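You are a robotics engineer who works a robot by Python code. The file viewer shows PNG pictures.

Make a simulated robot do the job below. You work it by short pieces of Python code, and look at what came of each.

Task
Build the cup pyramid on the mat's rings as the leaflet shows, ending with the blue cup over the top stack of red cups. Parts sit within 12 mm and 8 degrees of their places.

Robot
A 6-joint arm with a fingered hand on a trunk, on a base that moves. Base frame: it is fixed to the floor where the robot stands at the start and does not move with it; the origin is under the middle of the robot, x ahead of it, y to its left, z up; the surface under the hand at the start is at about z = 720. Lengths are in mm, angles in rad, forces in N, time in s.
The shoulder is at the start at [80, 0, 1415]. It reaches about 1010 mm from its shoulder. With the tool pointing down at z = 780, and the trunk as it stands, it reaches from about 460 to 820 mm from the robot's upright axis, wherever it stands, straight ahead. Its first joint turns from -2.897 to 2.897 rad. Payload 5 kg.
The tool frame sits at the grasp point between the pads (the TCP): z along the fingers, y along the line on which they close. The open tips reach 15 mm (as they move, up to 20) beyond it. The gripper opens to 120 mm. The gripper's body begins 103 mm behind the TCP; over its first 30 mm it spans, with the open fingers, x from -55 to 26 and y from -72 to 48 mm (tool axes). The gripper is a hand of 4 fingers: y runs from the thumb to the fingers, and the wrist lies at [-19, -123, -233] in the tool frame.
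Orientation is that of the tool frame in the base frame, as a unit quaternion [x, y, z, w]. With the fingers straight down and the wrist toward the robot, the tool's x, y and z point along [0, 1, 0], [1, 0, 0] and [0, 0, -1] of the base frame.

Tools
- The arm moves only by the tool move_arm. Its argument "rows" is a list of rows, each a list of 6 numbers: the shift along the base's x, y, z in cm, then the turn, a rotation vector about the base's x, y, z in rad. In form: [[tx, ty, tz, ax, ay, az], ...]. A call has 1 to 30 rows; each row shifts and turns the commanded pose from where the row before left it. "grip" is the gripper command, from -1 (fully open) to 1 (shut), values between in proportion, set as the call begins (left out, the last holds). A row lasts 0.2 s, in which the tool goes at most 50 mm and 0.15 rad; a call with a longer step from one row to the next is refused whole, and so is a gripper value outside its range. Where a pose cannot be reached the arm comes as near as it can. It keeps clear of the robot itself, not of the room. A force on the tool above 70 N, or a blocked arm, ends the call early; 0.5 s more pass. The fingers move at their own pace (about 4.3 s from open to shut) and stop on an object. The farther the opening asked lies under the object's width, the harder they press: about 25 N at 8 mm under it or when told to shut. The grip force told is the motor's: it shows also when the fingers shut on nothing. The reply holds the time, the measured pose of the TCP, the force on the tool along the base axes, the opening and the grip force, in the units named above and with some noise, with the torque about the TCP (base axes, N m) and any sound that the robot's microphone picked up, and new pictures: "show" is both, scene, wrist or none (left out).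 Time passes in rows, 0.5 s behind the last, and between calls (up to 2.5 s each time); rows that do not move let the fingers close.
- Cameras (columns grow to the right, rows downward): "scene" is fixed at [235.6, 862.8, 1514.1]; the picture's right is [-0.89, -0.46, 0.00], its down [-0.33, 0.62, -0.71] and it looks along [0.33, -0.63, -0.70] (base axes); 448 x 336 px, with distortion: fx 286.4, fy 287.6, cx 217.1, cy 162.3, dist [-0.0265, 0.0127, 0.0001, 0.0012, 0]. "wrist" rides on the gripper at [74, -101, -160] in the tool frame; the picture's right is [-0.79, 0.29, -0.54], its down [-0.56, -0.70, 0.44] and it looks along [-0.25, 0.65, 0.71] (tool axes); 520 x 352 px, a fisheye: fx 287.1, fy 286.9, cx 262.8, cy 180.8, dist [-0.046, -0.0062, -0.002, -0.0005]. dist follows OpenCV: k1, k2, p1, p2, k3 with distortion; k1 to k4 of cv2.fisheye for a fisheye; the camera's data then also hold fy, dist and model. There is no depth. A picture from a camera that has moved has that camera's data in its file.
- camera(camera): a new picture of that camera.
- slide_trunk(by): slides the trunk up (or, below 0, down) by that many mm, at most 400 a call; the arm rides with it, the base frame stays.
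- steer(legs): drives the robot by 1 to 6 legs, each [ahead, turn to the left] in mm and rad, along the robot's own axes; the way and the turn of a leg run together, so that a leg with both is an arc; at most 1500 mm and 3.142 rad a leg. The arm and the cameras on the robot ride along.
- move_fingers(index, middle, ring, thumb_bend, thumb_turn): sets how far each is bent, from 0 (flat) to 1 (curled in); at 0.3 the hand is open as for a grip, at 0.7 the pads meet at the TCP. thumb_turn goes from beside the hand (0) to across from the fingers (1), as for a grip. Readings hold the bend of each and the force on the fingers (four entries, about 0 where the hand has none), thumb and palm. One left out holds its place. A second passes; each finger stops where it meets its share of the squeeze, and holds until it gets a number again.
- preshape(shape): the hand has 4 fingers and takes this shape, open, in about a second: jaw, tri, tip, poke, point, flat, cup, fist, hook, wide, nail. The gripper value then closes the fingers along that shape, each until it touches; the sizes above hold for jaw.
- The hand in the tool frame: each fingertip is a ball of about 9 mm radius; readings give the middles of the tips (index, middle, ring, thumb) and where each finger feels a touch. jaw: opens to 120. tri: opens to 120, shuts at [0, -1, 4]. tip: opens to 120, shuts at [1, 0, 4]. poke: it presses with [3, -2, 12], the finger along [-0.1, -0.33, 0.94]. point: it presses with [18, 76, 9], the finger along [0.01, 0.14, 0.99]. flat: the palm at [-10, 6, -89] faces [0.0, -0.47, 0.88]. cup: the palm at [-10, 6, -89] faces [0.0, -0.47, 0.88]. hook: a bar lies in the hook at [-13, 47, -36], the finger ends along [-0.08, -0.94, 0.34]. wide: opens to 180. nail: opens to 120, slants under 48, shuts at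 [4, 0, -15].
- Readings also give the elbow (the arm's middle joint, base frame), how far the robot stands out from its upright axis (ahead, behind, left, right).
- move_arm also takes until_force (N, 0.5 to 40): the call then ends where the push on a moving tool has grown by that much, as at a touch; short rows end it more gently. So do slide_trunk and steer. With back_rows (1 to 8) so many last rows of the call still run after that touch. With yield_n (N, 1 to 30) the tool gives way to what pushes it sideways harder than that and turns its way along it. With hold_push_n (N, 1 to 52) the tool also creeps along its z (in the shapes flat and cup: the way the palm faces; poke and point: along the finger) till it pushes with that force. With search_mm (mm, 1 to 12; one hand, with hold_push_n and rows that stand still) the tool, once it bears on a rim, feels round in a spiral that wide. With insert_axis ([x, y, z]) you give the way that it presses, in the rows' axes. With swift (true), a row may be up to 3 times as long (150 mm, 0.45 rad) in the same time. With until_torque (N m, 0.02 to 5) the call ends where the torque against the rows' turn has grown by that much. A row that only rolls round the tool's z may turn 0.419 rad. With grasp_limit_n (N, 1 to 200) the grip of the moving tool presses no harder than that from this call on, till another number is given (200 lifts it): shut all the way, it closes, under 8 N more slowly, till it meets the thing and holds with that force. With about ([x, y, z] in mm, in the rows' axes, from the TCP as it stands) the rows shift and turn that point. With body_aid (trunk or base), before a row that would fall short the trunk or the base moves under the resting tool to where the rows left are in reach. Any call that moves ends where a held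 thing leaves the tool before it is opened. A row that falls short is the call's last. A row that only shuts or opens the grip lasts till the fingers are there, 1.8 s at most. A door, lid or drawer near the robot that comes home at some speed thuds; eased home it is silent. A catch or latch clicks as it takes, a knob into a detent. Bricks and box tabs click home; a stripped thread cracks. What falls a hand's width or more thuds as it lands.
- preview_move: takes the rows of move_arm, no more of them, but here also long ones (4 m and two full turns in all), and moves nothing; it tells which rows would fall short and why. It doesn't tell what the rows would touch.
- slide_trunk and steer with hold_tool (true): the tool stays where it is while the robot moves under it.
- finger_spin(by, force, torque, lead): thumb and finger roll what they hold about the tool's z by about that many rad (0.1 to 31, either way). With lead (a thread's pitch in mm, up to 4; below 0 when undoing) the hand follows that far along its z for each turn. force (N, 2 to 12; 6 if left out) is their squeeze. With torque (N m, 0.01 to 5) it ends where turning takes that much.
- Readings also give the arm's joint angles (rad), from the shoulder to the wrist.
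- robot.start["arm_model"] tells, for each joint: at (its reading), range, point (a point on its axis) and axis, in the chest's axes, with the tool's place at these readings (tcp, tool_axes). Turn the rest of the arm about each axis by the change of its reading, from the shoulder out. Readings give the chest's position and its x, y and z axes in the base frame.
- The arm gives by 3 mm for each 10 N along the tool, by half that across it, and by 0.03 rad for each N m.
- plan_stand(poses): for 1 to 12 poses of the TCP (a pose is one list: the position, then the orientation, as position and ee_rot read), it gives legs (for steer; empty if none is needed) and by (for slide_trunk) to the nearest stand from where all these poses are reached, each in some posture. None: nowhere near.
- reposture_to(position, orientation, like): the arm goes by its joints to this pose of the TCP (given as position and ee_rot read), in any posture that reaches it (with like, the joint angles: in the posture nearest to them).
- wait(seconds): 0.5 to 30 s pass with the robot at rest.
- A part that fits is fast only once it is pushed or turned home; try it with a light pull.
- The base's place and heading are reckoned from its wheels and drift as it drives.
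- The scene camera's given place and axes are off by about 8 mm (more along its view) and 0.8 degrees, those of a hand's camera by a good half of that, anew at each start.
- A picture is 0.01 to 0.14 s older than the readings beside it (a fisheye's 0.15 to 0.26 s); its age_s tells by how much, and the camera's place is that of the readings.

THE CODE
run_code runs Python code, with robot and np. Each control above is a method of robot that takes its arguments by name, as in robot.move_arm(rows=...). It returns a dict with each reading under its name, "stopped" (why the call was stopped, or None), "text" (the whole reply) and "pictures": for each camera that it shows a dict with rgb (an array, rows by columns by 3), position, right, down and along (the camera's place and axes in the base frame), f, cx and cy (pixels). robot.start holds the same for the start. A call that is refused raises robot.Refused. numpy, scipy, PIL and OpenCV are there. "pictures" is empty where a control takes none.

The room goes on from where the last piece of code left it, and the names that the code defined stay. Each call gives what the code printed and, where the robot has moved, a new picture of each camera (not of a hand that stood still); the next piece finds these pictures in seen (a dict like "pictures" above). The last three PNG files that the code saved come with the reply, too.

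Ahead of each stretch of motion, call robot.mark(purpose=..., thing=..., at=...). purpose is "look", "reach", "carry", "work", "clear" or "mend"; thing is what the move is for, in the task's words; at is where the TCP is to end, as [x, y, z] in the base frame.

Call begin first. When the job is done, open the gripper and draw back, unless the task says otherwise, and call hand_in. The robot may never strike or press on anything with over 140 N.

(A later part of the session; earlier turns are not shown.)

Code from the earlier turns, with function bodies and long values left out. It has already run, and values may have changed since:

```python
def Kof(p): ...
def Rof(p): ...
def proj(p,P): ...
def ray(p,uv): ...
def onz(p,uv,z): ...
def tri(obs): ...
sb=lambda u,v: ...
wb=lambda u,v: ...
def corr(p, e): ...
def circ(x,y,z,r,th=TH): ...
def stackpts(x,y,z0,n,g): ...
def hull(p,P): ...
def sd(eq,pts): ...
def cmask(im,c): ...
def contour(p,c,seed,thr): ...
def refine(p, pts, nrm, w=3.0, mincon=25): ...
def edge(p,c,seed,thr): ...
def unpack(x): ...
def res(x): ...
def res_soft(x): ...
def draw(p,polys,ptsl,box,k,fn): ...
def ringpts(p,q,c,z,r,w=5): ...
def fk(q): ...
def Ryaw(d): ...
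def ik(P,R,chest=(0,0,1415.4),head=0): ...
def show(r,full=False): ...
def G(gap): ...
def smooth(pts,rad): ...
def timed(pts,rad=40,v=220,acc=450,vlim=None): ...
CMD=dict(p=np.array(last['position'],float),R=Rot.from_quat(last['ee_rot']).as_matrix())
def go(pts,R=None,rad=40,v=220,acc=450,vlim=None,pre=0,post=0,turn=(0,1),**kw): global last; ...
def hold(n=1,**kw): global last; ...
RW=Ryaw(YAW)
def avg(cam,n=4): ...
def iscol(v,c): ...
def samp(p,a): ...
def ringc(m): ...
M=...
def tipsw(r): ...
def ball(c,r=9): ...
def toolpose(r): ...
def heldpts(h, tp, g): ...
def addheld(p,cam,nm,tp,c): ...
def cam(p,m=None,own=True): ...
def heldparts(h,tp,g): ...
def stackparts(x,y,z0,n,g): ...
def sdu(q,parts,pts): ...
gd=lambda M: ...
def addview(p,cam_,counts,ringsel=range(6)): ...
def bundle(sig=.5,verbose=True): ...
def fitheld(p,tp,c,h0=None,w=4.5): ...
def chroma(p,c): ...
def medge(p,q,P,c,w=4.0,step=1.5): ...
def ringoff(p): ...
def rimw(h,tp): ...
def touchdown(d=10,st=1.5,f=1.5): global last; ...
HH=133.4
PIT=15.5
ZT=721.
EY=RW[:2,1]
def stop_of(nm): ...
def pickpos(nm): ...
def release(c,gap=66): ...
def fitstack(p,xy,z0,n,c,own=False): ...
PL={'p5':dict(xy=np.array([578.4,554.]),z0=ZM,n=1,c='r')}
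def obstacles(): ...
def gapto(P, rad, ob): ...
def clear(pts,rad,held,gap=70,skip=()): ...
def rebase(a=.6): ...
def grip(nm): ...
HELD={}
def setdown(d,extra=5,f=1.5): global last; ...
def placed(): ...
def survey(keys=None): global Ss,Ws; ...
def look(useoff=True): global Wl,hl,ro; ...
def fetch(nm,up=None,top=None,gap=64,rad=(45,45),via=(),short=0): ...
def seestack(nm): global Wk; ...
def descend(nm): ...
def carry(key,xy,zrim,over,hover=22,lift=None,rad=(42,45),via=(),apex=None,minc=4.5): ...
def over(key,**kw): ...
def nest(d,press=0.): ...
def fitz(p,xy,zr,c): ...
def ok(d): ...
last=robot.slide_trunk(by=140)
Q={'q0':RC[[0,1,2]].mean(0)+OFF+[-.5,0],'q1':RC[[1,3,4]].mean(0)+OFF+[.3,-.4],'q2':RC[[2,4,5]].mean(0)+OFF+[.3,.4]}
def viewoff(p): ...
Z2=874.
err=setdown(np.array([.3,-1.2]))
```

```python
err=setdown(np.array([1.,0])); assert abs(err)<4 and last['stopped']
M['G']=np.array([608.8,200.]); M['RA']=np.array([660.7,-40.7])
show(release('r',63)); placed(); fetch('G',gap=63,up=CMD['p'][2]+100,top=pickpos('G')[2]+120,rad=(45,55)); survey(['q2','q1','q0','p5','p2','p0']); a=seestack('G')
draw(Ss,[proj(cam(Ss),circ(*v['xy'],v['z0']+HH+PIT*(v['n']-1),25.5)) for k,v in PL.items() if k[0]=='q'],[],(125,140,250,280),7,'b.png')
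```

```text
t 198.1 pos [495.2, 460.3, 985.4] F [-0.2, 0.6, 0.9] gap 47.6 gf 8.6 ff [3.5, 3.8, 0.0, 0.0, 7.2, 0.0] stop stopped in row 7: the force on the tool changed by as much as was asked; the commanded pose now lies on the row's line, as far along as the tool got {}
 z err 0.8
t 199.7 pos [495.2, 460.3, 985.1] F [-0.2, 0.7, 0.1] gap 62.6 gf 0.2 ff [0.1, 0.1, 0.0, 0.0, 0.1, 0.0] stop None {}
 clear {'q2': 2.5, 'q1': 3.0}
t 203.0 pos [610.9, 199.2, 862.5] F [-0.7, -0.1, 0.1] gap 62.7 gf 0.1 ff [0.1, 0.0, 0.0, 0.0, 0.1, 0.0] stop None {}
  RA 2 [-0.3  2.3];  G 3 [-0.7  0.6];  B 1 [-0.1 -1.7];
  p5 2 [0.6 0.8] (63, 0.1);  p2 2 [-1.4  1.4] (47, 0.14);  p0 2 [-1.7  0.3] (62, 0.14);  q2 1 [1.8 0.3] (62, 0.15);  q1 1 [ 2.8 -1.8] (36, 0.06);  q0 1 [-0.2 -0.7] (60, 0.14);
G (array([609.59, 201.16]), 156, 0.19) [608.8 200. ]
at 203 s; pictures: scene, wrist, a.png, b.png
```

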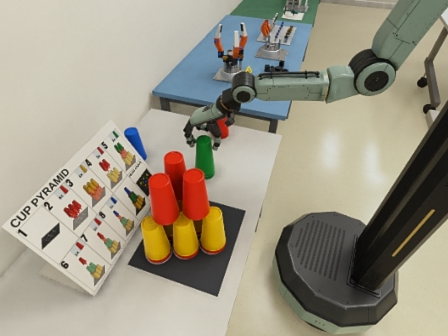

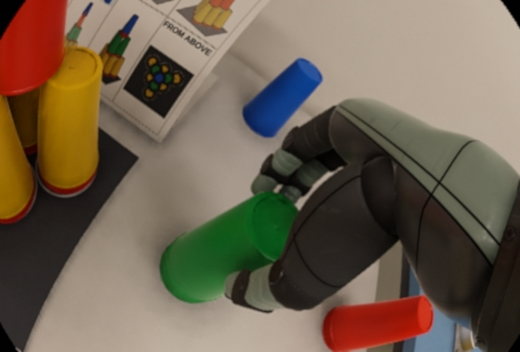

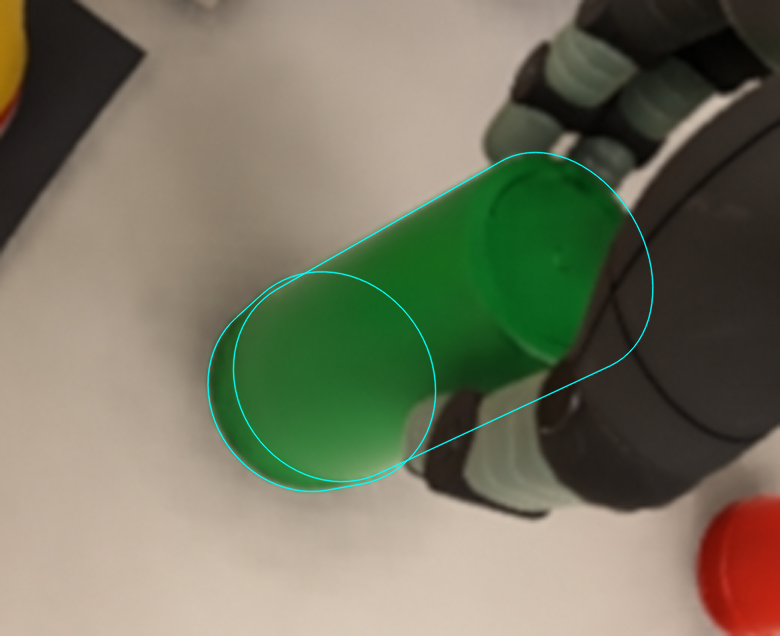

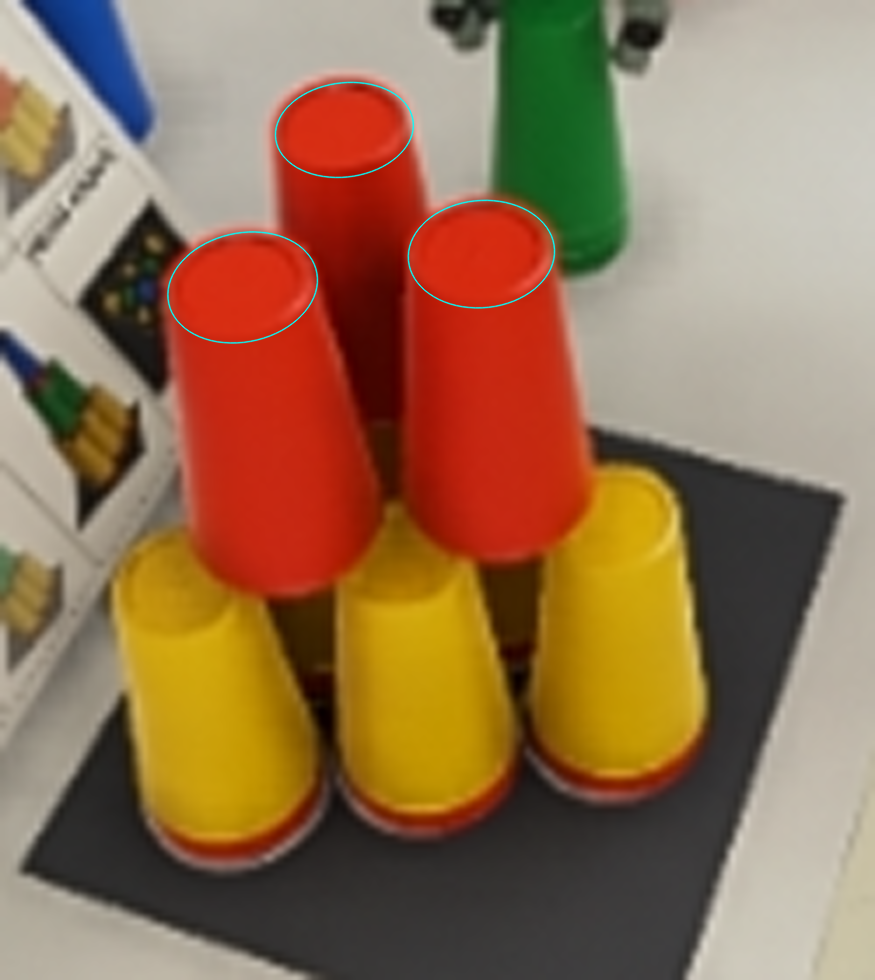

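```python
PL['q1']['xy']=PL['q1']['xy']+[2.3,-1.3]; PL['q2']['xy']=PL['q2']['xy']+[1.2,.2]
grip('G'); d=over('q2',lift=1150,rad=(150,35)); print(viewoff(Wl)); 
for k in ['q0','q1','q2']: print(k,fitstack(Wl,PL[k]['xy'],Z2,1,'r'),PL[k]['xy'])
```

```text
t 204.5 pos [611.1, 198.9, 862.7] F [-0.2, -0.1, 1.0] gap 46.8 gf 8.3 ff [3.1, 4.3, 0.0, 0.0, 7.6, 0.0] stop None {}
 touch [[9.8, 24.9, 5.2], [-7.2, 27.0, 6.2], None, [0.2, -28.4, 4.9]]
 clear {'q1': 22.0, 'q0': 21.3}
t 208.6 pos [561.4, 511.7, 1126.5] F [-0.6, 0.5, -0.3] gap 46.3 gf 8.0 ff [3.1, 4.1, 0.0, 0.0, 7.5, 0.0] stop None {}
 held [  0.25  -0.93 -22.23   3.15  -1.16] 143 rim [ 560.    514.53 1015.3 ] ringoff (array([0., 0.]), 0) need [ 0.93 -0.85]
(array([-0.09,  0.62,  0.02]), 256)
q0 (array([494.35, 461.07]), 51, 0.28) [493.69 460.35]
q1 (array([571.74, 427.46]), 46, 0.08) [572.45 427.4 ]
q2 (array([559.81, 512.16]), 58, 0.09) [560.58 510.85]
at 209 s; pictures: scene, wrist, a.png
```

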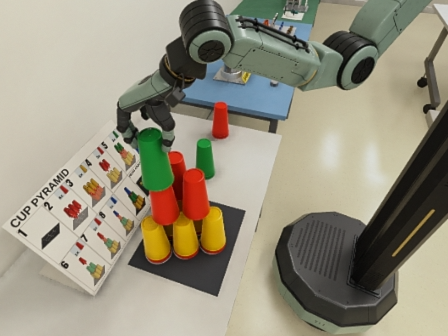

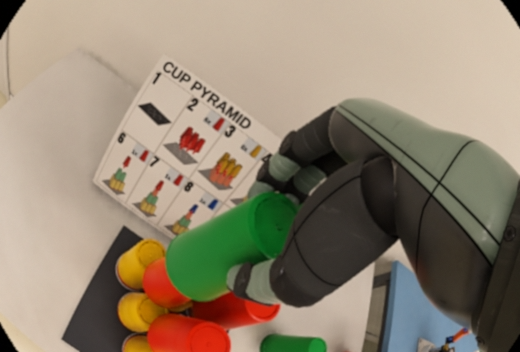

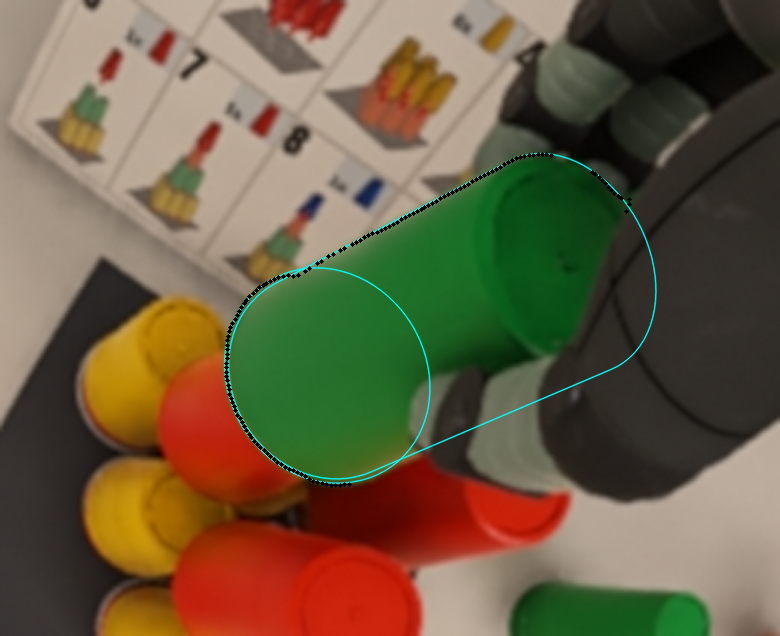

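```python
r=nest(np.array([.1,-.5]),.3); assert abs(r['contact_force'][2])<6
show(release('g',63)); placed(); fetch('G',gap=63,up=CMD['p'][2]+90,top=1020,rad=(42,100)); survey(['q2','q1','q0','p5','p2','p0'])
grip('G'); d=over('q1',lift=1140,rad=(150,35)); print(viewoff(Wl)); 
for k in ['q0','q1']: print(k,fitstack(Wl,PL[k]['xy'],Z2,1,'r'),PL[k]['xy'])
print(fitz(Wl,PL['q2']['xy'],Z2+PIT,'g'))
```

```text
t 210.7 pos [564.0, 511.4, 1002.1] F [-1.0, 0.3, 2.2] gap 46.3 gf 8.3 ff [3.7, 4.8, 0.1, 0.1, 8.5, 0.0] stop None {}
t 212.2 pos [562.6, 510.4, 1001.9] F [0.1, 0.0, -0.1] gap 62.8 gf 0.1 ff [0.0, 0.0, 0.0, 0.0, 0.0, 0.0] stop None {}
 clear {'q0': 13.3}
t 215.9 pos [610.8, 199.8, 848.6] F [0.6, 0.1, 0.1] gap 63.0 gf 0.0 ff [0.1, 0.0, 0.0, 0.1, 0.0, 0.0] stop None {}
  RA 2 [1.8 4.8];  G 2 [-1.1  0.4];  B 1 [-0.1 -1.7];
  p5 2 [0.5 1.1] (68, 0.09);  p2 2 [-1.5  1.3] (45, 0.17);  p0 2 [-1.8  0.3] (61, 0.13);  q2 2 [ 0.6 -0.2] (94, 0.16);  q1 1 [ 0.5 -0.4] (36, 0.04);  q0 1 [-0.1 -0.7] (66, 0.15);
t 217.4 pos [610.3, 200.0, 848.3] F [1.0, -0.5, -0.6] gap 48.9 gf 9.0 ff [2.5, 4.3, 0.1, 0.1, 7.2, 0.1] stop None {}
 touch [[9.1, 25.2, 4.3], [-8.4, 25.5, 5.8], None, [-0.1, -29.2, 3.6]]
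 clear {'q2': 20.1, 'q0': 22.9}
t 220.9 pos [573.7, 428.7, 1127.4] F [-0.6, 0.1, 0.3] gap 48.4 gf 8.1 ff [2.7, 4.0, 0.1, 0.0, 7.1, 0.0] stop None {}
 held [ -0.29  -2.65 -22.57   4.48  -4.11] 159 rim [ 569.2   432.46 1016.54] ringoff (array([0., 0.]), 0) need [ 2.51 -0.96]
(array([-1.32,  0.86,  0.11]), 349)
q0 (array([491.2 , 460.89]), 96, 0.29) [493.69 460.35]
q1 (array([569.69, 428.66]), 33, 0.22) [572.45 427.4 ]
(array([559.3 , 512.26, 890.36]), 104, 0.18)
at 221 s; pictures: scene, wrist, a.png
```

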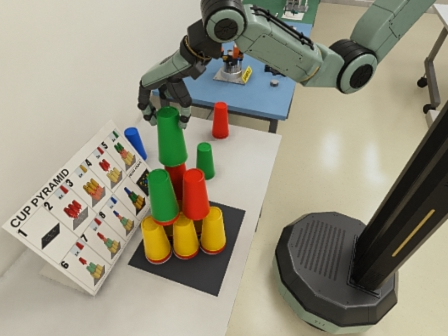

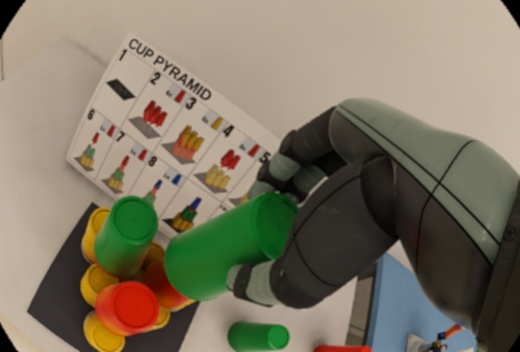

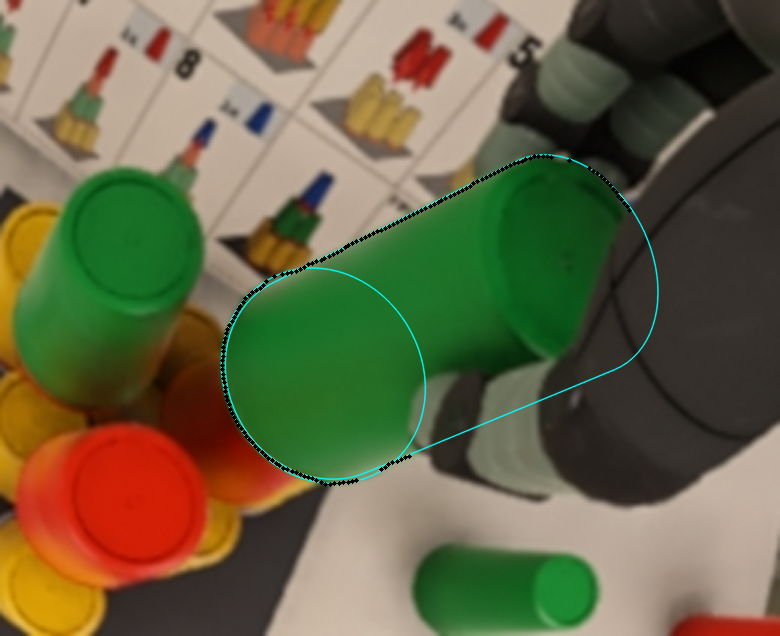

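```python
r=nest(np.array([.3,-.6]),0); assert abs(r['contact_force'][2])<6
M['G']=np.array([608.2,200.])
show(release('g',63)); placed(); fetch('G',gap=63,up=CMD['p'][2]+92,top=985,rad=(42,90)); survey(['q2','q1','q0','p5','p2','p0'])
grip('G'); d=over('q0',lift=1165,rad=(200,35),apex=1178); print(viewoff(Wl)); 
print(fitstack(Wl,PL['q0']['xy'],Z2,1,'r'),PL['q0']['xy'])
print(fitz(Wl,PL['q2']['xy'],Z2+PIT,'g'))
```

```text
t 223.1 pos [573.7, 427.1, 1002.1] F [-0.3, 0.8, 1.8] gap 47.3 gf 8.2 ff [3.6, 4.3, 0.0, 0.1, 7.9, 0.0] stop None {}
t 224.6 pos [573.6, 427.1, 1001.6] F [0.5, -0.5, -0.5] gap 62.6 gf 0.0 ff [0.1, 0.0, 0.0, 0.1, 0.1, 0.1] stop None {}
 clear {'q0': 15.7}
t 227.8 pos [608.6, 198.3, 834.0] F [0.6, 0.1, -0.4] gap 63.0 gf 0.1 ff [0.0, 0.0, 0.1, 0.0, 0.0, 0.0] stop None {}
  RA 2 [1.8 0.9];  G 1 [-1.9  2.7];  B 1 [-0.1 -1.7];
  p5 2 [0.5 1.1] (68, 0.11);  p2 2 [-1.6  1.3] (43, 0.15);  p0 2 [-1.8  0.3] (60, 0.13);  q2 2 [ 1.  -0.1] (72, 0.13);  q1 2 [-0.9 -1.5] (43, 0.08);  q0 1 [ 0.5 -0.9] (85, 0.21);
t 229.3 pos [608.3, 198.1, 834.0] F [0.2, 0.2, -0.3] gap 47.5 gf 8.1 ff [4.0, 3.5, 0.0, 0.1, 7.5, 0.1] stop None {}
 touch [[9.8, 25.9, 5.6], [-9.9, 25.0, 5.6], None, [-0.6, -28.5, 3.5]]
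 clear {'q2': 19.8, 'q1': 21.4}
t 233.4 pos [495.8, 462.2, 1126.1] F [-0.3, 0.5, -0.8] gap 47.1 gf 7.9 ff [4.0, 3.6, 0.0, 0.0, 7.4, 0.0] stop None {}
 held [  1.58   0.05 -19.68   4.07  -2.66] 124 rim [ 492.26  466.16 1012.39] ringoff (array([0., 0.]), 0) need [-0.39 -3.23]
(array([-0.35,  1.48, -0.03]), 330)
(array([492.91, 461.93]), 62, 0.11) [493.69 460.35]
(array([560.47, 512.89, 890.31]), 115, 0.14)
at 233 s; pictures: scene, wrist, a.png
```

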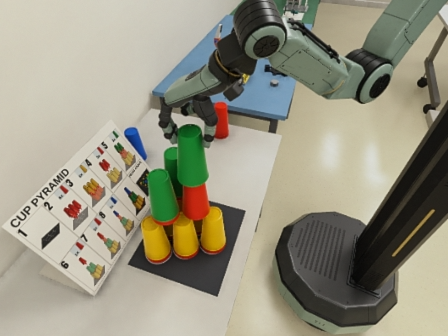

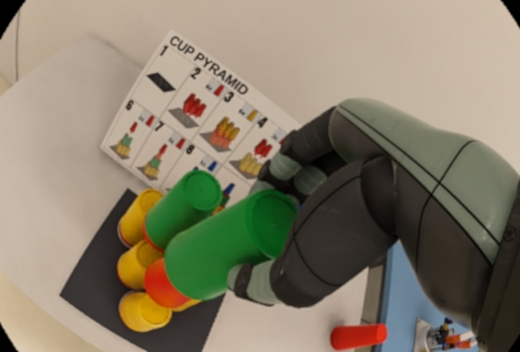

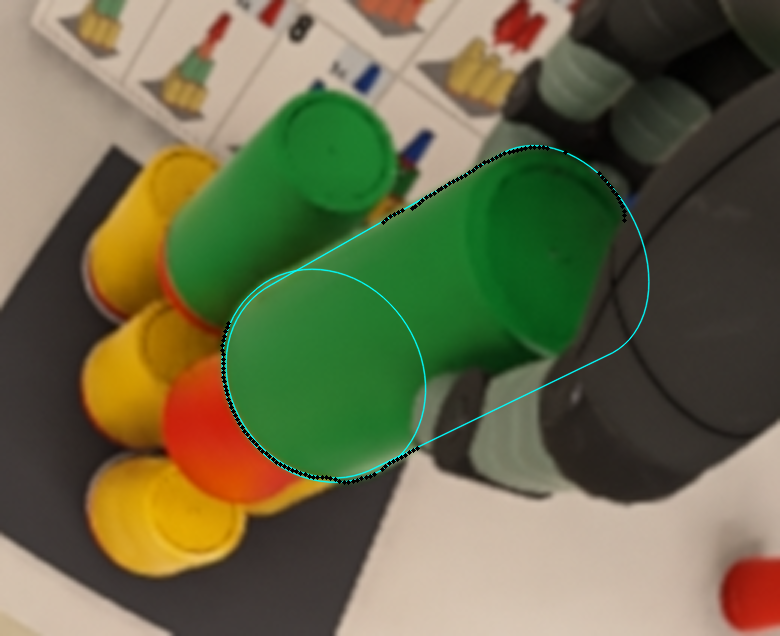

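```python
r=nest(np.array([-1.7,-1.2]),.3); assert abs(r['contact_force'][2])<6
M['RA']=np.array([660.7,-40.])
show(release('g',59)); print(last['fingertips']); assert max(last['finger forces'])<.6
placed(); fetch('RA',gap=59,up=CMD['p'][2]+95,top=pickpos('RA')[2]+120,rad=(42,60),short=52); survey(['q2','q1','q0','p5','p2','p0']); a=seestack('RA')
draw(Ss,[proj(cam(Ss),circ(*v['xy'],v['z0']+HH+PIT*(v['n']-1),25.5)) for k,v in PL.items() if k[0]=='q'],[],(125,135,250,275),7,'b.png')
```

```text
t 235.6 pos [493.5, 460.0, 1002.4] F [-0.2, -0.2, 0.2] gap 47.1 gf 8.0 ff [4.1, 3.7, 0.0, 0.0, 7.8, 0.0] stop None {}
t 237.1 pos [493.5, 460.0, 1002.2] F [0.2, -0.2, 0.5] gap 58.8 gf 0.0 ff [0.0, 0.0, 0.0, 0.1, 0.0, 0.0] stop None {}
[[12.5, 38.4, 4.8], [-11.8, 38.9, 4.8], [-32.9, -8.5, -67.7], [0.1, -39.2, 3.6]]
 clear {'q2': 5.4, 'q1': 7.2}
t 241.2 pos [660.9, -40.2, 898.9] F [0.0, -0.4, 0.2] gap 59.2 gf 0.1 ff [0.0, 0.1, 0.0, 0.1, 0.0, 0.0] stop None {}
  RA 2 [-1.1 -0.6];  B 1 [ 0.  -1.8];
  p5 2 [0.5 1.1] (69, 0.09);  p2 2 [-1.3  1.8] (45, 0.13);  p0 2 [-2.1  0.5] (68, 0.13);  q2 2 [ 0.8 -0.1] (72, 0.17);  q1 2 [-1.2 -1.8] (41, 0.09);  q0 2 [-2.2  1.1] (71, 0.09);
RA (array([658.09, -40.5 ]), 183, 0.25) [660.7 -40. ]
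at 241 s; pictures: scene, wrist, a.png, b.png
```

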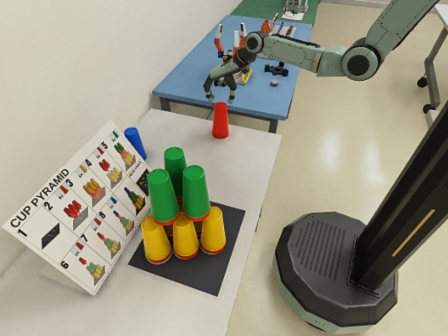

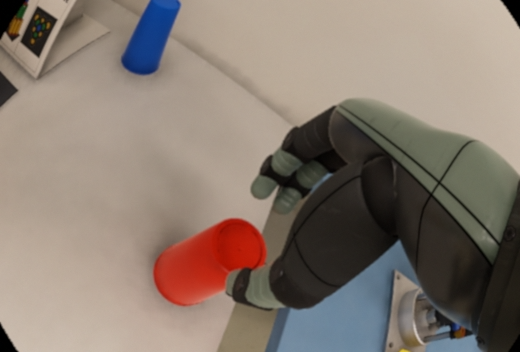

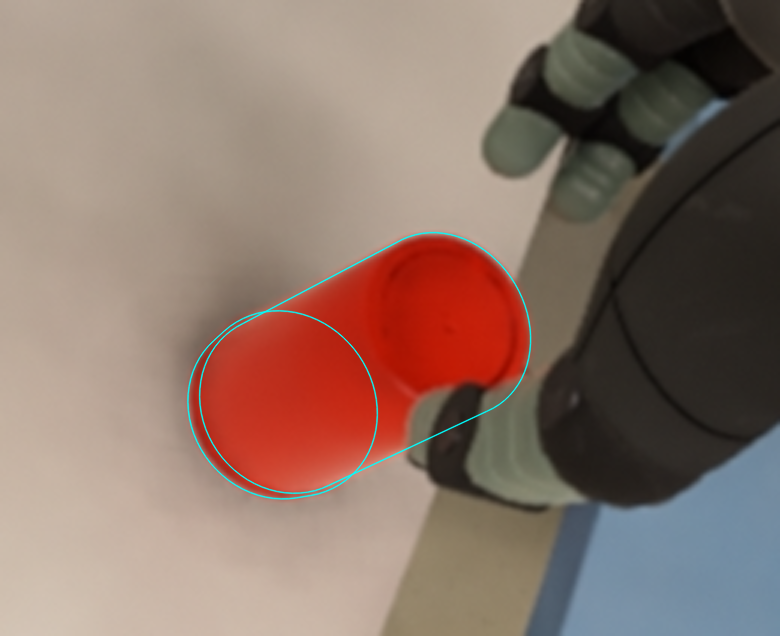

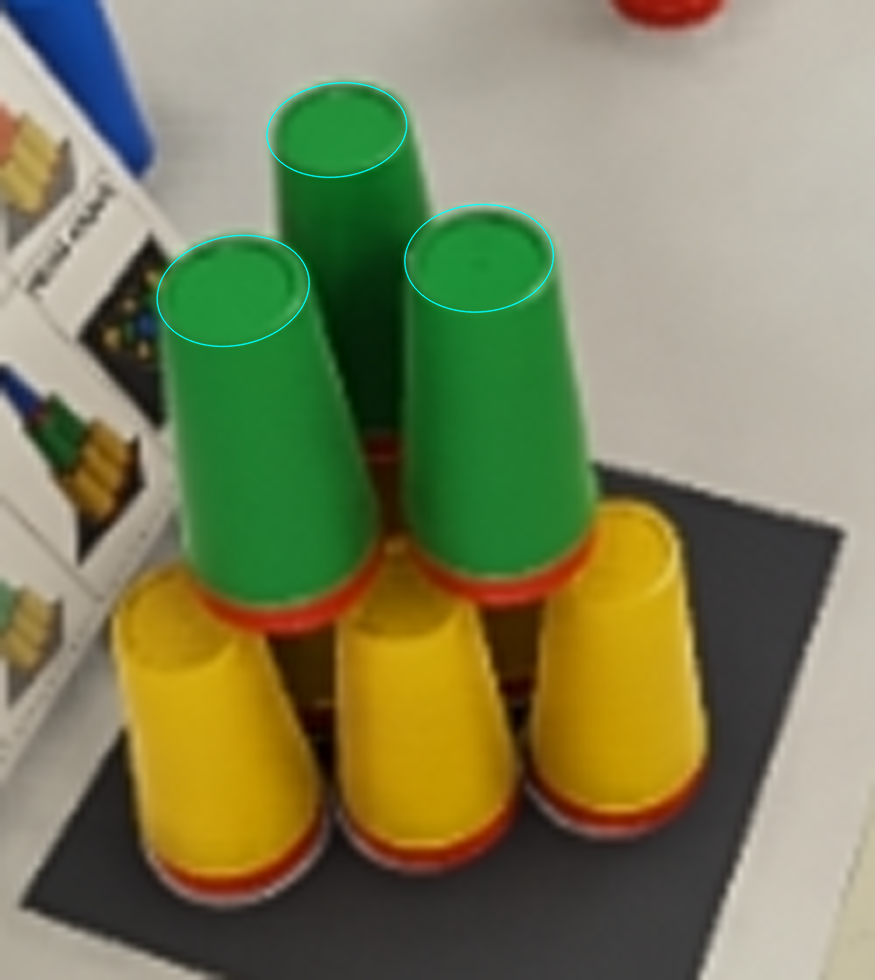

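```python
PL['q1']['xy']=PL['q1']['xy']+[-1.2,-1]; PL['q0']['xy']=PL['q0']['xy']+[-1.4,.5]
print('B',fitstack(Wk,M['B'],ZT,1,'b'),M['B'])
M['RA']=np.array([658.5,-40.5]); Z3=Z2+PIT+HH+.6; T=np.array([541.6,466.3])
r=go([pickpos('RA')],v=100,acc=250,grip=G(65)); show(r); rebase()
grip('RA'); carry('t',T,Z3,Z3+22,hover=20,lift=1040,via=[[590,270,1200]],rad=(65,110,35)); d=look(False); print(viewoff(Wl))
```

```text
B (array([891.75, 246.12]), 119, 0.2) [894.01 248.44]
t 242.4 pos [661.3, -41.0, 849.0] F [0.0, 0.2, -0.2] gap 63.7 gf 0.0 ff [0.0, 0.0, 0.0, 0.1, 0.0, 0.0] stop None {}
t 243.9 pos [659.4, -40.5, 848.3] F [0.0, -0.4, -0.5] gap 48.9 gf 7.8 ff [2.8, 4.7, 0.0, 0.1, 7.5, 0.0] stop None {}
 touch [[9.1, 25.1, 5.2], [-10.3, 25.6, 5.2], None, [0.4, -27.6, 4.3]]
 clear {'q2': 21.0, 'q1': 21.0, 'q0': 21.0}
t 248.8 pos [542.3, 467.2, 1154.2] F [0.4, 0.2, -0.2] gap 48.2 gf 8.0 ff [2.7, 4.3, 0.0, 0.1, 7.1, 0.1] stop None {}
 held [  0.44  -1.56 -23.38   3.17  -2.05] 170 rim [ 539.67  470.2  1044.17] ringoff (array([0., 0.]), 0) need [ 1.87 -1.03]
(array([-0.09,  0.8 ,  0.08]), 268)
at 249 s; pictures: scene, wrist, a.png
```

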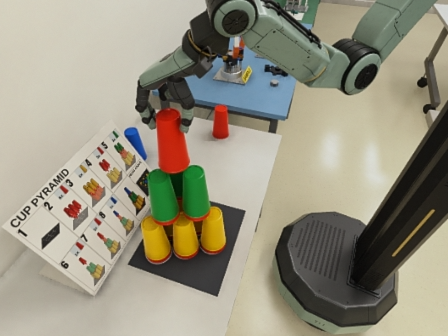

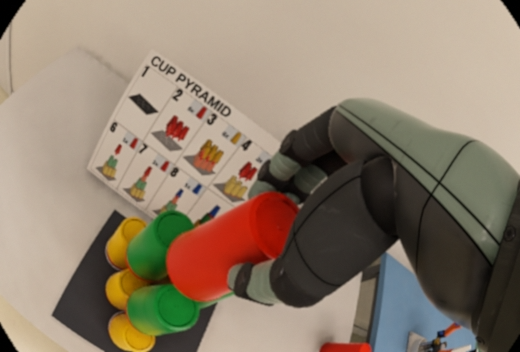

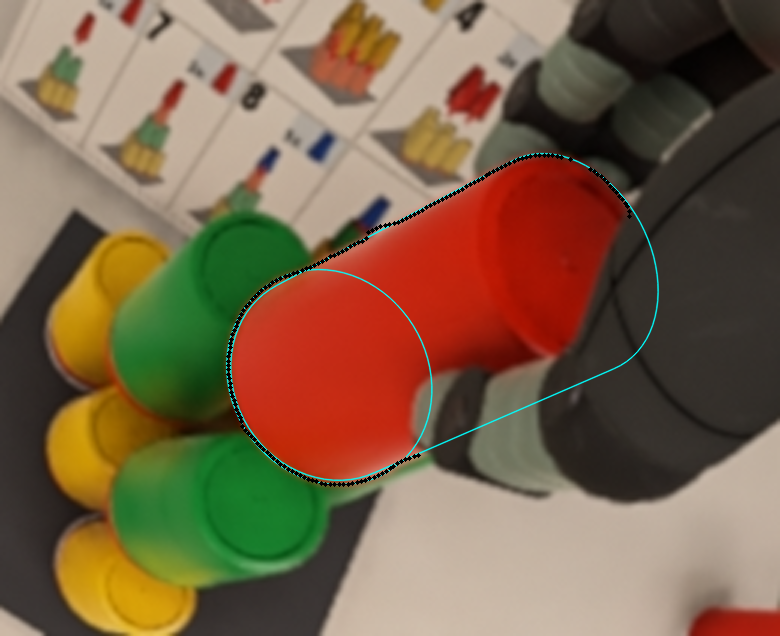

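```python
err=setdown(np.array([1.,-.7])); assert abs(err)<4 and last['stopped']
show(release('r',65)); placed(); fetch('RA',gap=65,up=CMD['p'][2]+95,top=pickpos('RA')[2]+115,rad=(42,65)); survey(['t','q2','q1','q0','p5','p2','p0']); a=seestack('RA')
grip('RA')
def prev(pts,rad):
    P=timed([CMD['p']]+list(pts),rad); print(len(P),robot.preview_move(rows=np.c_[np.diff(P,axis=0)/10,np.zeros((len(P)-1,3))].tolist())['text'])
prev([[*CMD['p'][:2],960],[570,350,1322],[543,466,1322],[543,466,1277]],(90,60,35))
print(fitz(Ss,T,Z3,'r'))
```

```text
t 250.8 pos [542.9, 466.8, 1136.9] F [-0.2, 0.4, 0.0] gap 48.2 gf 7.7 ff [2.7, 4.4, 0.1, 0.0, 7.0, 0.0] stop stopped in row 8: the force on the tool changed by as much as was asked; the commanded pose now lies on the row's line, as far along as the tool got {}
 z err 1.6
t 252.3 pos [542.9, 466.8, 1136.7] F [-0.6, -1.1, -0.8] gap 64.9 gf 0.1 ff [0.0, 0.1, 0.0, 0.0, 0.0, 0.0] stop None {}
 clear {}
t 256.9 pos [659.1, -42.3, 831.6] F [0.0, 0.3, -0.4] gap 65.0 gf 0.0 ff [0.1, 0.1, 0.1, 0.0, 0.1, 0.0] stop None {}
  RA 1 [-0.2 -0.5];  B 1 [-0.  -1.7];
  p5 2 [0.5 1.1] (69, 0.1);  p2 2 [-1.4  1.8] (45, 0.14);  p0 2 [-2.1  0.5] (68, 0.13);  q2 2 [ 0.4 -0.2] (72, 0.17);  q1 2 [nan nan] (0, 0);  q0 2 [-0.5  0.9] (72, 0.12);  t 1 [ 0.3 -0.8] (109, 0.17);
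RA (array([658.71, -40.88]), 169, 0.23) [658.5 -40.5]
t 258.4 pos [659.1, -42.2, 831.7] F [0.5, -1.2, 0.4] gap 48.9 gf 7.3 ff [3.3, 3.7, 0.1, 0.0, 7.0, 0.1] stop None {}
 touch [[10.3, 25.1, 4.5], [-9.0, 26.5, 5.1], None, [-1.2, -28.0, 4.5]]
22 would fall short: row 16 (row 16: joint 5 at its end (1 is at the shoulder); short by 22.0 mm and 0.0 rad; another posture of the arm reaches the last pose; with body_aid the robot looks for a place from which the rows are in reach)
fingertips at the last pose, as now bent (base frame): [[573.0, 483.0, 1272.0], [577.0, 460.0, 1272.0], [540.0, 433.0, 1348.0], [508.0, 462.0, 1274.0]]
(array([ 539.29,  468.83, 1027.39]), 110, 0.1)
at 258 s; pictures: scene, wrist, a.png
```

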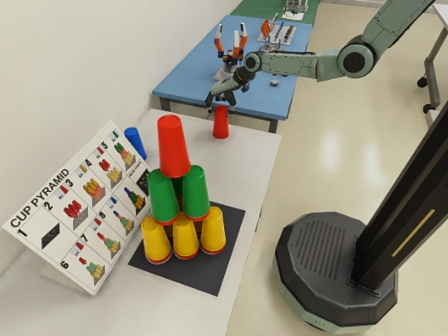

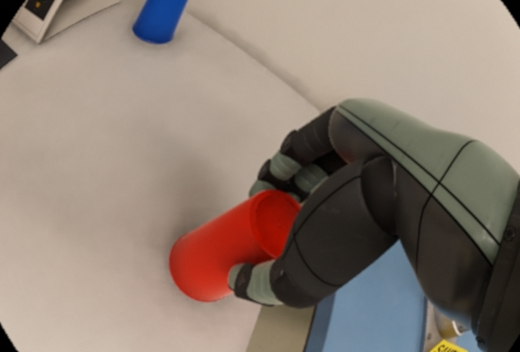

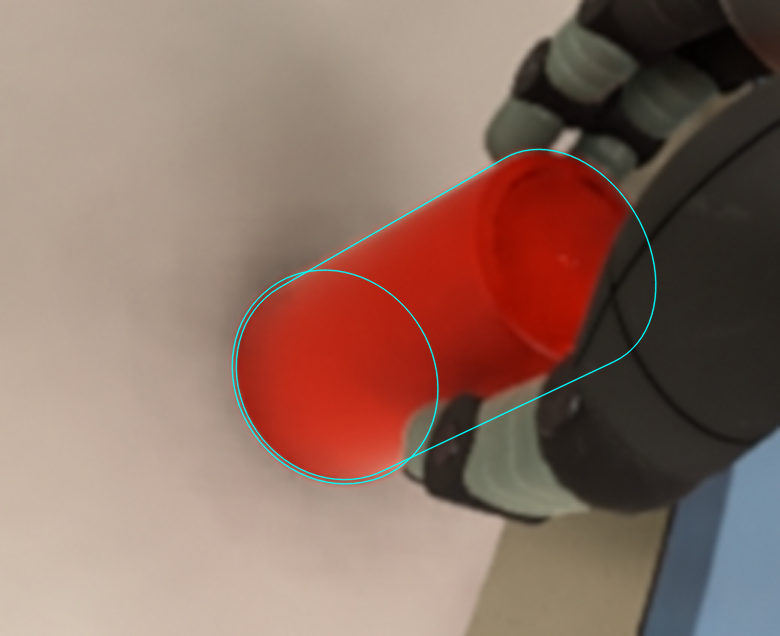

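```python
Z3=1024.6; PL['t']['z0']=Z3; print(last['chest position'],HELD)
for via,ap in [([610,360,1298],1298),([630,370,1298],1298),([640,385,1312],1312)]:
    pts=[[*CMD['p'][:2],940],via,[543,466,ap],[543,466,1277]]; prev(pts,(90,55,20)); print(clear(pts,(90,55,20),True,50,skip=('t',)))
    print([round(float(ik(p,RW,last['chest position'])[0][5]),2) for p in timed([CMD['p']]+pts,(90,55,20))[10:]])
```

```text
[0.6, -0.9, 1555.6] {'c': 'r', 'src': 'RA', 'drop': 110.70000000000005, 'y': np.float64(-1.2250000000000028), 'key': 't', 'xy': array([541.6, 466.3]), 'zrim': 1023.5}
21 every row is in reach
fingertips at the last pose, as now bent (base frame): [[573.0, 483.0, 1272.0], [577.0, 460.0, 1272.0], [539.0, 433.0, 1348.0], [507.0, 462.0, 1274.0]]
{'t': 23.8}
[-1.61, -1.68, -1.75, -1.81, -1.87, -1.91, -1.93, -1.94, -1.94, -1.92, -1.9]
22 every row is in reach
fingertips at the last pose, as now bent (base frame): [[574.0, 482.0, 1272.0], [578.0, 460.0, 1272.0], [540.0, 432.0, 1348.0], [508.0, 461.0, 1274.0]]
{'t': 23.4}
[-1.56, -1.63, -1.69, -1.75, -1.8, -1.84, -1.88, -1.9, -1.92, -1.93, -1.91, -1.9]
22 every row is in reach
fingertips at the last pose, as now bent (base frame): [[573.0, 483.0, 1272.0], [577.0, 460.0, 1272.0], [539.0, 433.0, 1348.0], [507.0, 462.0, 1274.0]]
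{}
[-1.58, -1.65, -1.71, -1.76, -1.81, -1.84, -1.87, -1.9, -1.93, -1.95, -1.92, -1.9]
at 258 s; pictures: scene, wrist
```

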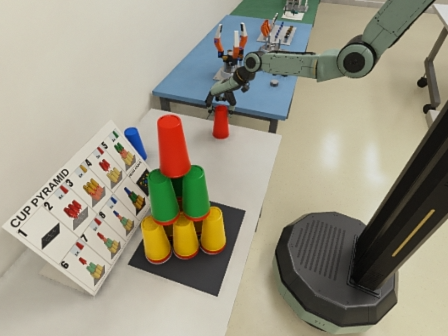

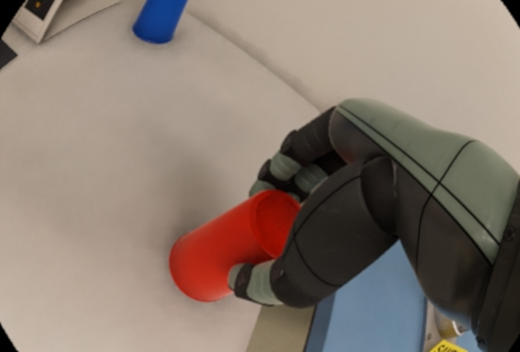

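```python
d=over('t',lift=925,via=[[622,365,1300]],apex=1300,rad=(80,55,20)); print(viewoff(Wl),fitstack(Wl,T,Z3,1,'r'))
Sx=avg('scene',3); tp=toolpose(last); q=cam(Sx)
draw(Sx,[hull(q,P)[0] for P in heldparts(hl,tp,gd(M))]+[hull(q,stackpts(*T,Z3,1,gd(M)))[0]],[],(110,30,240,190),6,'b.png')
```

```text
clear {'t': 25.9}
t 263.0 pos [542.1, 467.4, 1276.9] F [-0.3, -0.6, 0.0] gap 47.6 gf 8.0 ff [3.5, 3.7, 0.0, 0.0, 7.4, 0.0] stop None {}
 held [  0.75  -0.2  -24.22   3.12  -0.17] 140 rim [ 541.04  470.59 1167.71] ringoff (array([0., 0.]), 0) need [ 0.71 -1.64]
(array([-0.39,  3.02, -0.19]), 288) (array([540.68, 469.54]), 75, 0.23)
at 263 s; pictures: scene, wrist, a.png, b.png
```

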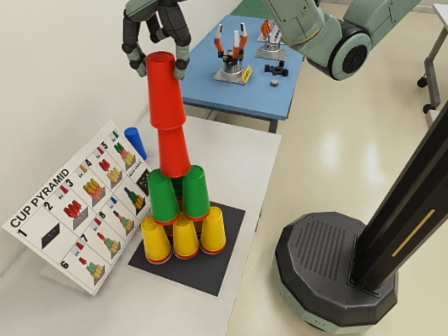

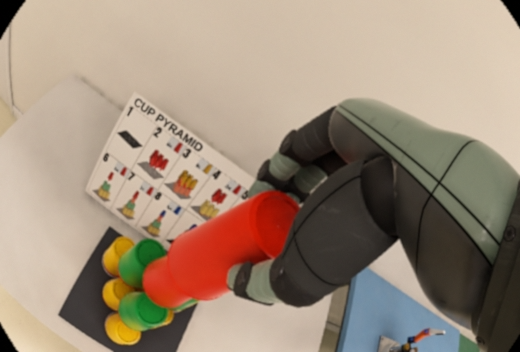

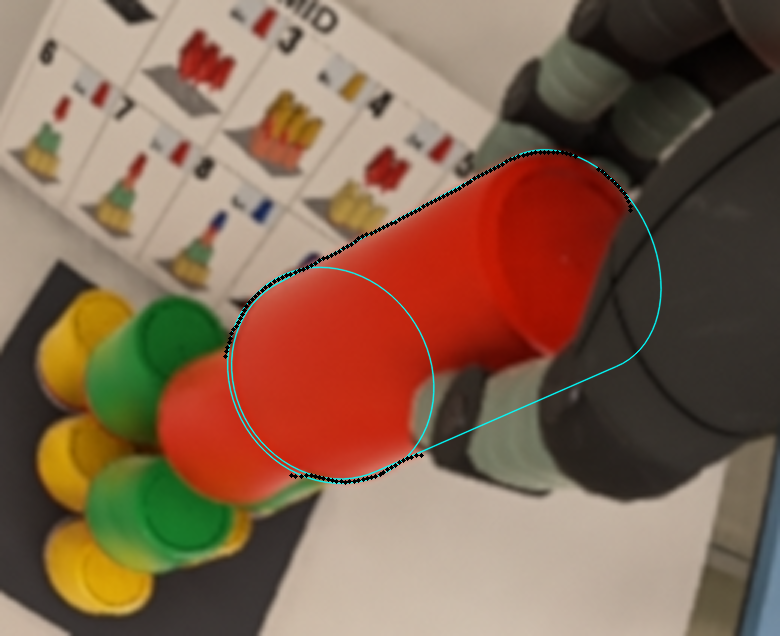

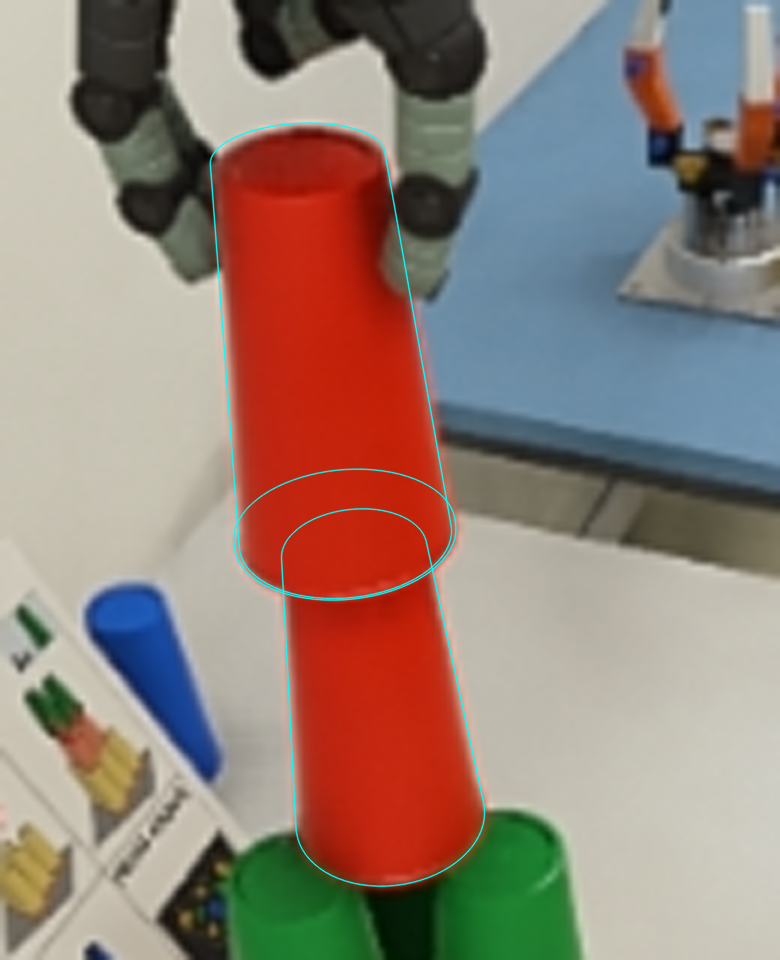

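```python
r=nest(np.array([.2,0]),0); assert abs(r['contact_force'][2])<6
show(release('r',70)); placed(); print(last['chest position'],last['trunk travel left (down, up)'])
M['B']=np.array([893.5,247.3]); P=pickpos('B')
for ch,z in [(1555.6,1240),(1200,884),(1200,832),(1170,832),(1555.6,1315)]: print(ch,z,ik([*P[:2],z],RW,(0,0,ch)))
pts=[[*CMD['p'][:2],1245],[*P[:2],1245]]; prev(pts,45); print(clear(pts,45,False,70,skip=('t',)))
prev(pts+[[*P[:2],1190]],(45,1))
```

```text
t 265.2 pos [543.9, 466.3, 1152.2] F [-0.3, 0.1, 1.5] gap 45.9 gf 8.1 ff [3.3, 4.5, 0.0, 0.0, 7.5, 0.0] stop None {}
t 266.8 pos [542.6, 465.2, 1150.7] F [1.0, 0.4, 0.6] gap 71.8 gf 0.1 ff [0.0, 0.0, 0.0, 0.0, 0.0, 0.0] stop None {}
[0.5, -0.6, 1555.6] [-834.0, 6.0]
1555.6 1240 (array([-0.3 ,  1.15,  0.  ,  0.67, -0.1 , -1.18,  0.17]), np.float64(2.312285310186519e-13), array([ 451.06,  113.06, 1426.46]))
1200 884 (array([-0.3 ,  1.15,  0.  ,  0.67, -0.1 , -1.18,  0.17]), np.float64(3.8545696573435356e-13), array([ 451.02,  113.05, 1070.75]))
1200 832 (array([-0.3 ,  1.13,  0.  ,  0.56, -0.11, -1.06,  0.18]), np.float64(3.370394095619585e-13), array([ 448.04,  112.14, 1061.75]))
1170 832 (array([-0.3 ,  1.14,  0.  ,  0.63, -0.11, -1.13,  0.17]), np.float64(2.047868228809622e-13), array([ 449.25,  112.51, 1035.33]))
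1555.6 1315 (array([-0.3 ,  1.23,  0.  ,  0.72, -0.1 , -1.31,  0.15]), np.float64(2.4602720665589064e-13), array([ 459.66,  115.68, 1457.51]))
15 every row is in reach
fingertips at the last pose, as now bent (base frame): [[937.0, 265.0, 1240.0], [940.0, 242.0, 1240.0], [891.0, 213.0, 1311.0], [849.0, 241.0, 1241.0]]
{}
16 every row is in reach
fingertips at the last pose, as now bent (base frame): [[937.0, 265.0, 1185.0], [940.0, 242.0, 1185.0], [891.0, 213.0, 1256.0], [849.0, 241.0, 1186.0]]
at 267 s; pictures: scene, wrist
```

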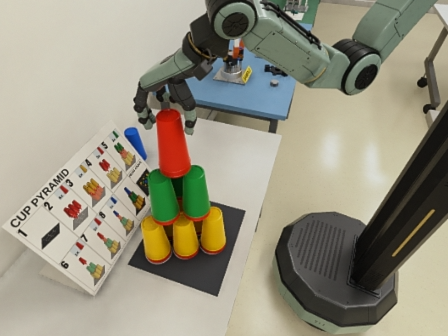

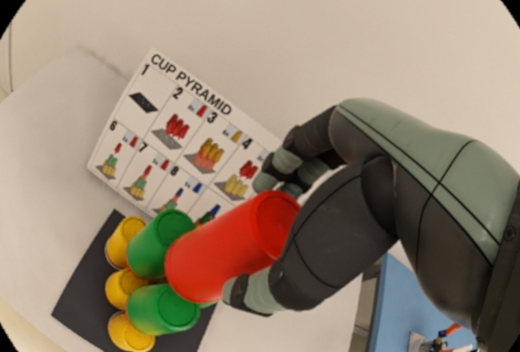

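```python
P=pickpos('B'); robot.mark(purpose='reach',thing='blue cup',at=P.tolist())
r=go([[*CMD['p'][:2],1245],[*P[:2],1240]],rad=45,vlim=lambda P,ss:50+ss*3); show(r); print(r['chest position'],r['joint angles']); assert not r['stopped'] and np.linalg.norm(np.array(r['position'])-CMD['p'])<5
last=robot.slide_trunk(by=-350); show(last); print(last['chest position']); assert not last['stopped']; rebase(1)
survey(['t','q2','q0','p5','p2','p0']); a=seestack('B')
```

```text
t 270.0 pos [894.7, 245.6, 1242.0] F [0.6, 0.2, 0.6] gap 71.8 gf 0.1 ff [0.0, 0.1, 0.0, 0.0, 0.1, 0.1] stop None {}
[0.5, -0.8, 1555.6] [-0.291, 1.166, 0.0, 0.651, -0.094, -1.183, 0.161]
t 274.4 pos [896.2, 247.3, 891.5] F [0.1, 0.1, 0.0] gap 71.8 gf 0.0 ff [0.0, 0.0, 0.0, 0.0, 0.1, 0.0] stop None {}
[0.2, 0.6, 1203.3]
  B 1 [ 0.1 -0.3];
  p5 2 [0.4 1.1] (69, 0.09);  p2 2 [-1.5  1.6] (48, 0.13);  p0 2 [-2.2  0.6] (67, 0.11);  q2 2 [ 0.2 -0.3] (71, 0.15);  q0 2 [-1.   0.7] (72, 0.13);  t 2 [ 0.5 -1. ] (98, 0.11);
B (array([896.71, 246.62]), 180, 0.38) [893.5 247.3]
at 274 s; pictures: scene, wrist, a.png
```

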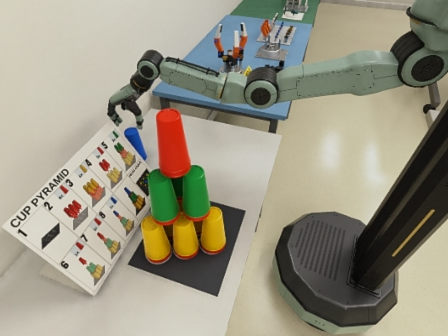

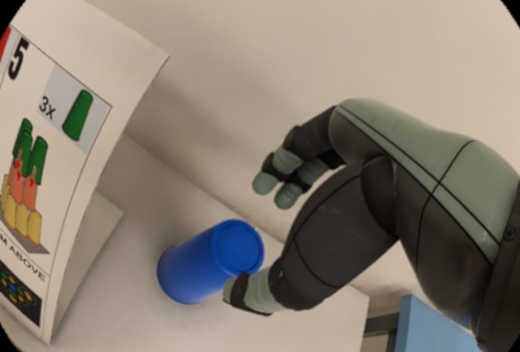

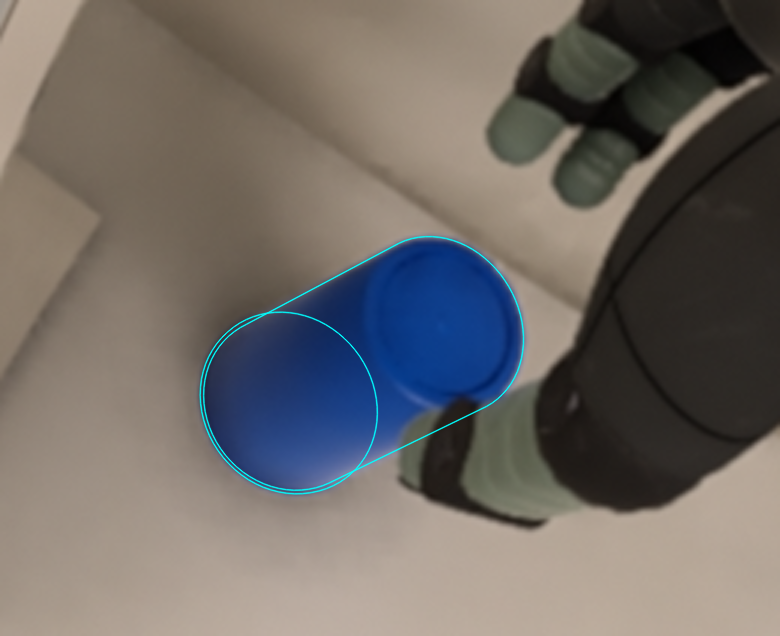

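```python
M['B']=np.array([896.2,246.6]); descend('B'); grip('B')
zt=Z3+2*PIT+HELD['drop']; robot.mark(purpose='carry',thing='blue cup',at=[543,466,float(zt)])
last=robot.slide_trunk(by=352); show(last); print(last['chest position']); assert not last['stopped']; rebase(1)
ap=Z3+PIT+HH+HELD['drop']+29; t=T-HELD['y']*EY
pts=[[660,393,ap],[*t,ap],[*t,ap-21]]; prev(pts,(60,20)); print(clear(pts,(60,20),True,50,skip=('t',)),ap)
```

```text
t 275.8 pos [896.7, 246.7, 832.1] F [-0.3, -0.8, 0.7] gap 71.8 gf 0.1 ff [0.1, 0.1, 0.0, 0.1, 0.0, 0.0] stop None {}
t 277.7 pos [896.7, 246.6, 831.9] F [0.5, -0.8, -0.5] gap 46.8 gf 8.3 ff [3.3, 4.1, 0.0, 0.0, 7.5, 0.0] stop None {}
 touch [[9.0, 22.5, 4.9], [-8.8, 23.4, 5.7], None, [-1.2, -30.6, 3.8]]
t 283.0 pos [896.3, 246.7, 1182.2] F [0.2, 0.5, 0.3] gap 46.7 gf 8.1 ff [3.6, 3.8, 0.1, 0.0, 7.3, 0.0] stop None {}
[0.5, -0.8, 1554.8]
14 every row is in reach
fingertips at the last pose, as now bent (base frame): [[573.0, 481.0, 1289.0], [577.0, 460.0, 1289.0], [545.0, 433.0, 1372.0], [508.0, 462.0, 1290.0]]
{'t': 21.0} 1313.4
at 283 s; pictures: scene, wrist
```

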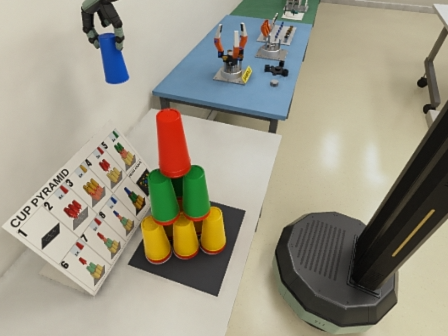

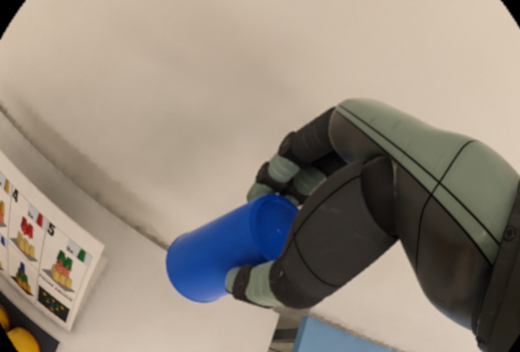

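```python
r=go(pts,rad=(60,20),vlim=lambda P,ss:50+(ss[-1]-ss)*2.5); show(r); assert not r['stopped']; rebase()
HELD.update(key='t',xy=T.copy(),zrim=Z3+2*PIT); d=look(False); print(HELD['y'],viewoff(Wl),fitstack(Wl,T,Z3,2,'r'))
Sx=avg('scene',3); tp=toolpose(last); q=cam(Sx)
draw(Sx,[hull(q,P)[0] for P in heldparts(hl,tp,gd(M))]+[hull(q,stackpts(*T,Z3,2,gd(M)))[0]],[],(110,30,240,190),6,'b.png')
```

```text
t 286.2 pos [544.1, 467.7, 1295.3] F [-0.3, 0.9, 0.0] gap 46.8 gf 8.0 ff [3.3, 4.4, 0.0, 0.1, 7.7, 0.0] stop None {}
 held [ -0.49  -4.31 -23.92   2.11  -3.37] 168 rim [ 540.33  469.17 1185.81] ringoff (array([0., 0.]), 0) need [ 2.3  -0.16]
-3.3749999999999996 (array([-1.87,  1.99, -0.22]), 232) (array([539.38, 468.3 ]), 68, 0.18)
at 286 s; pictures: scene, wrist, a.png, b.png
```

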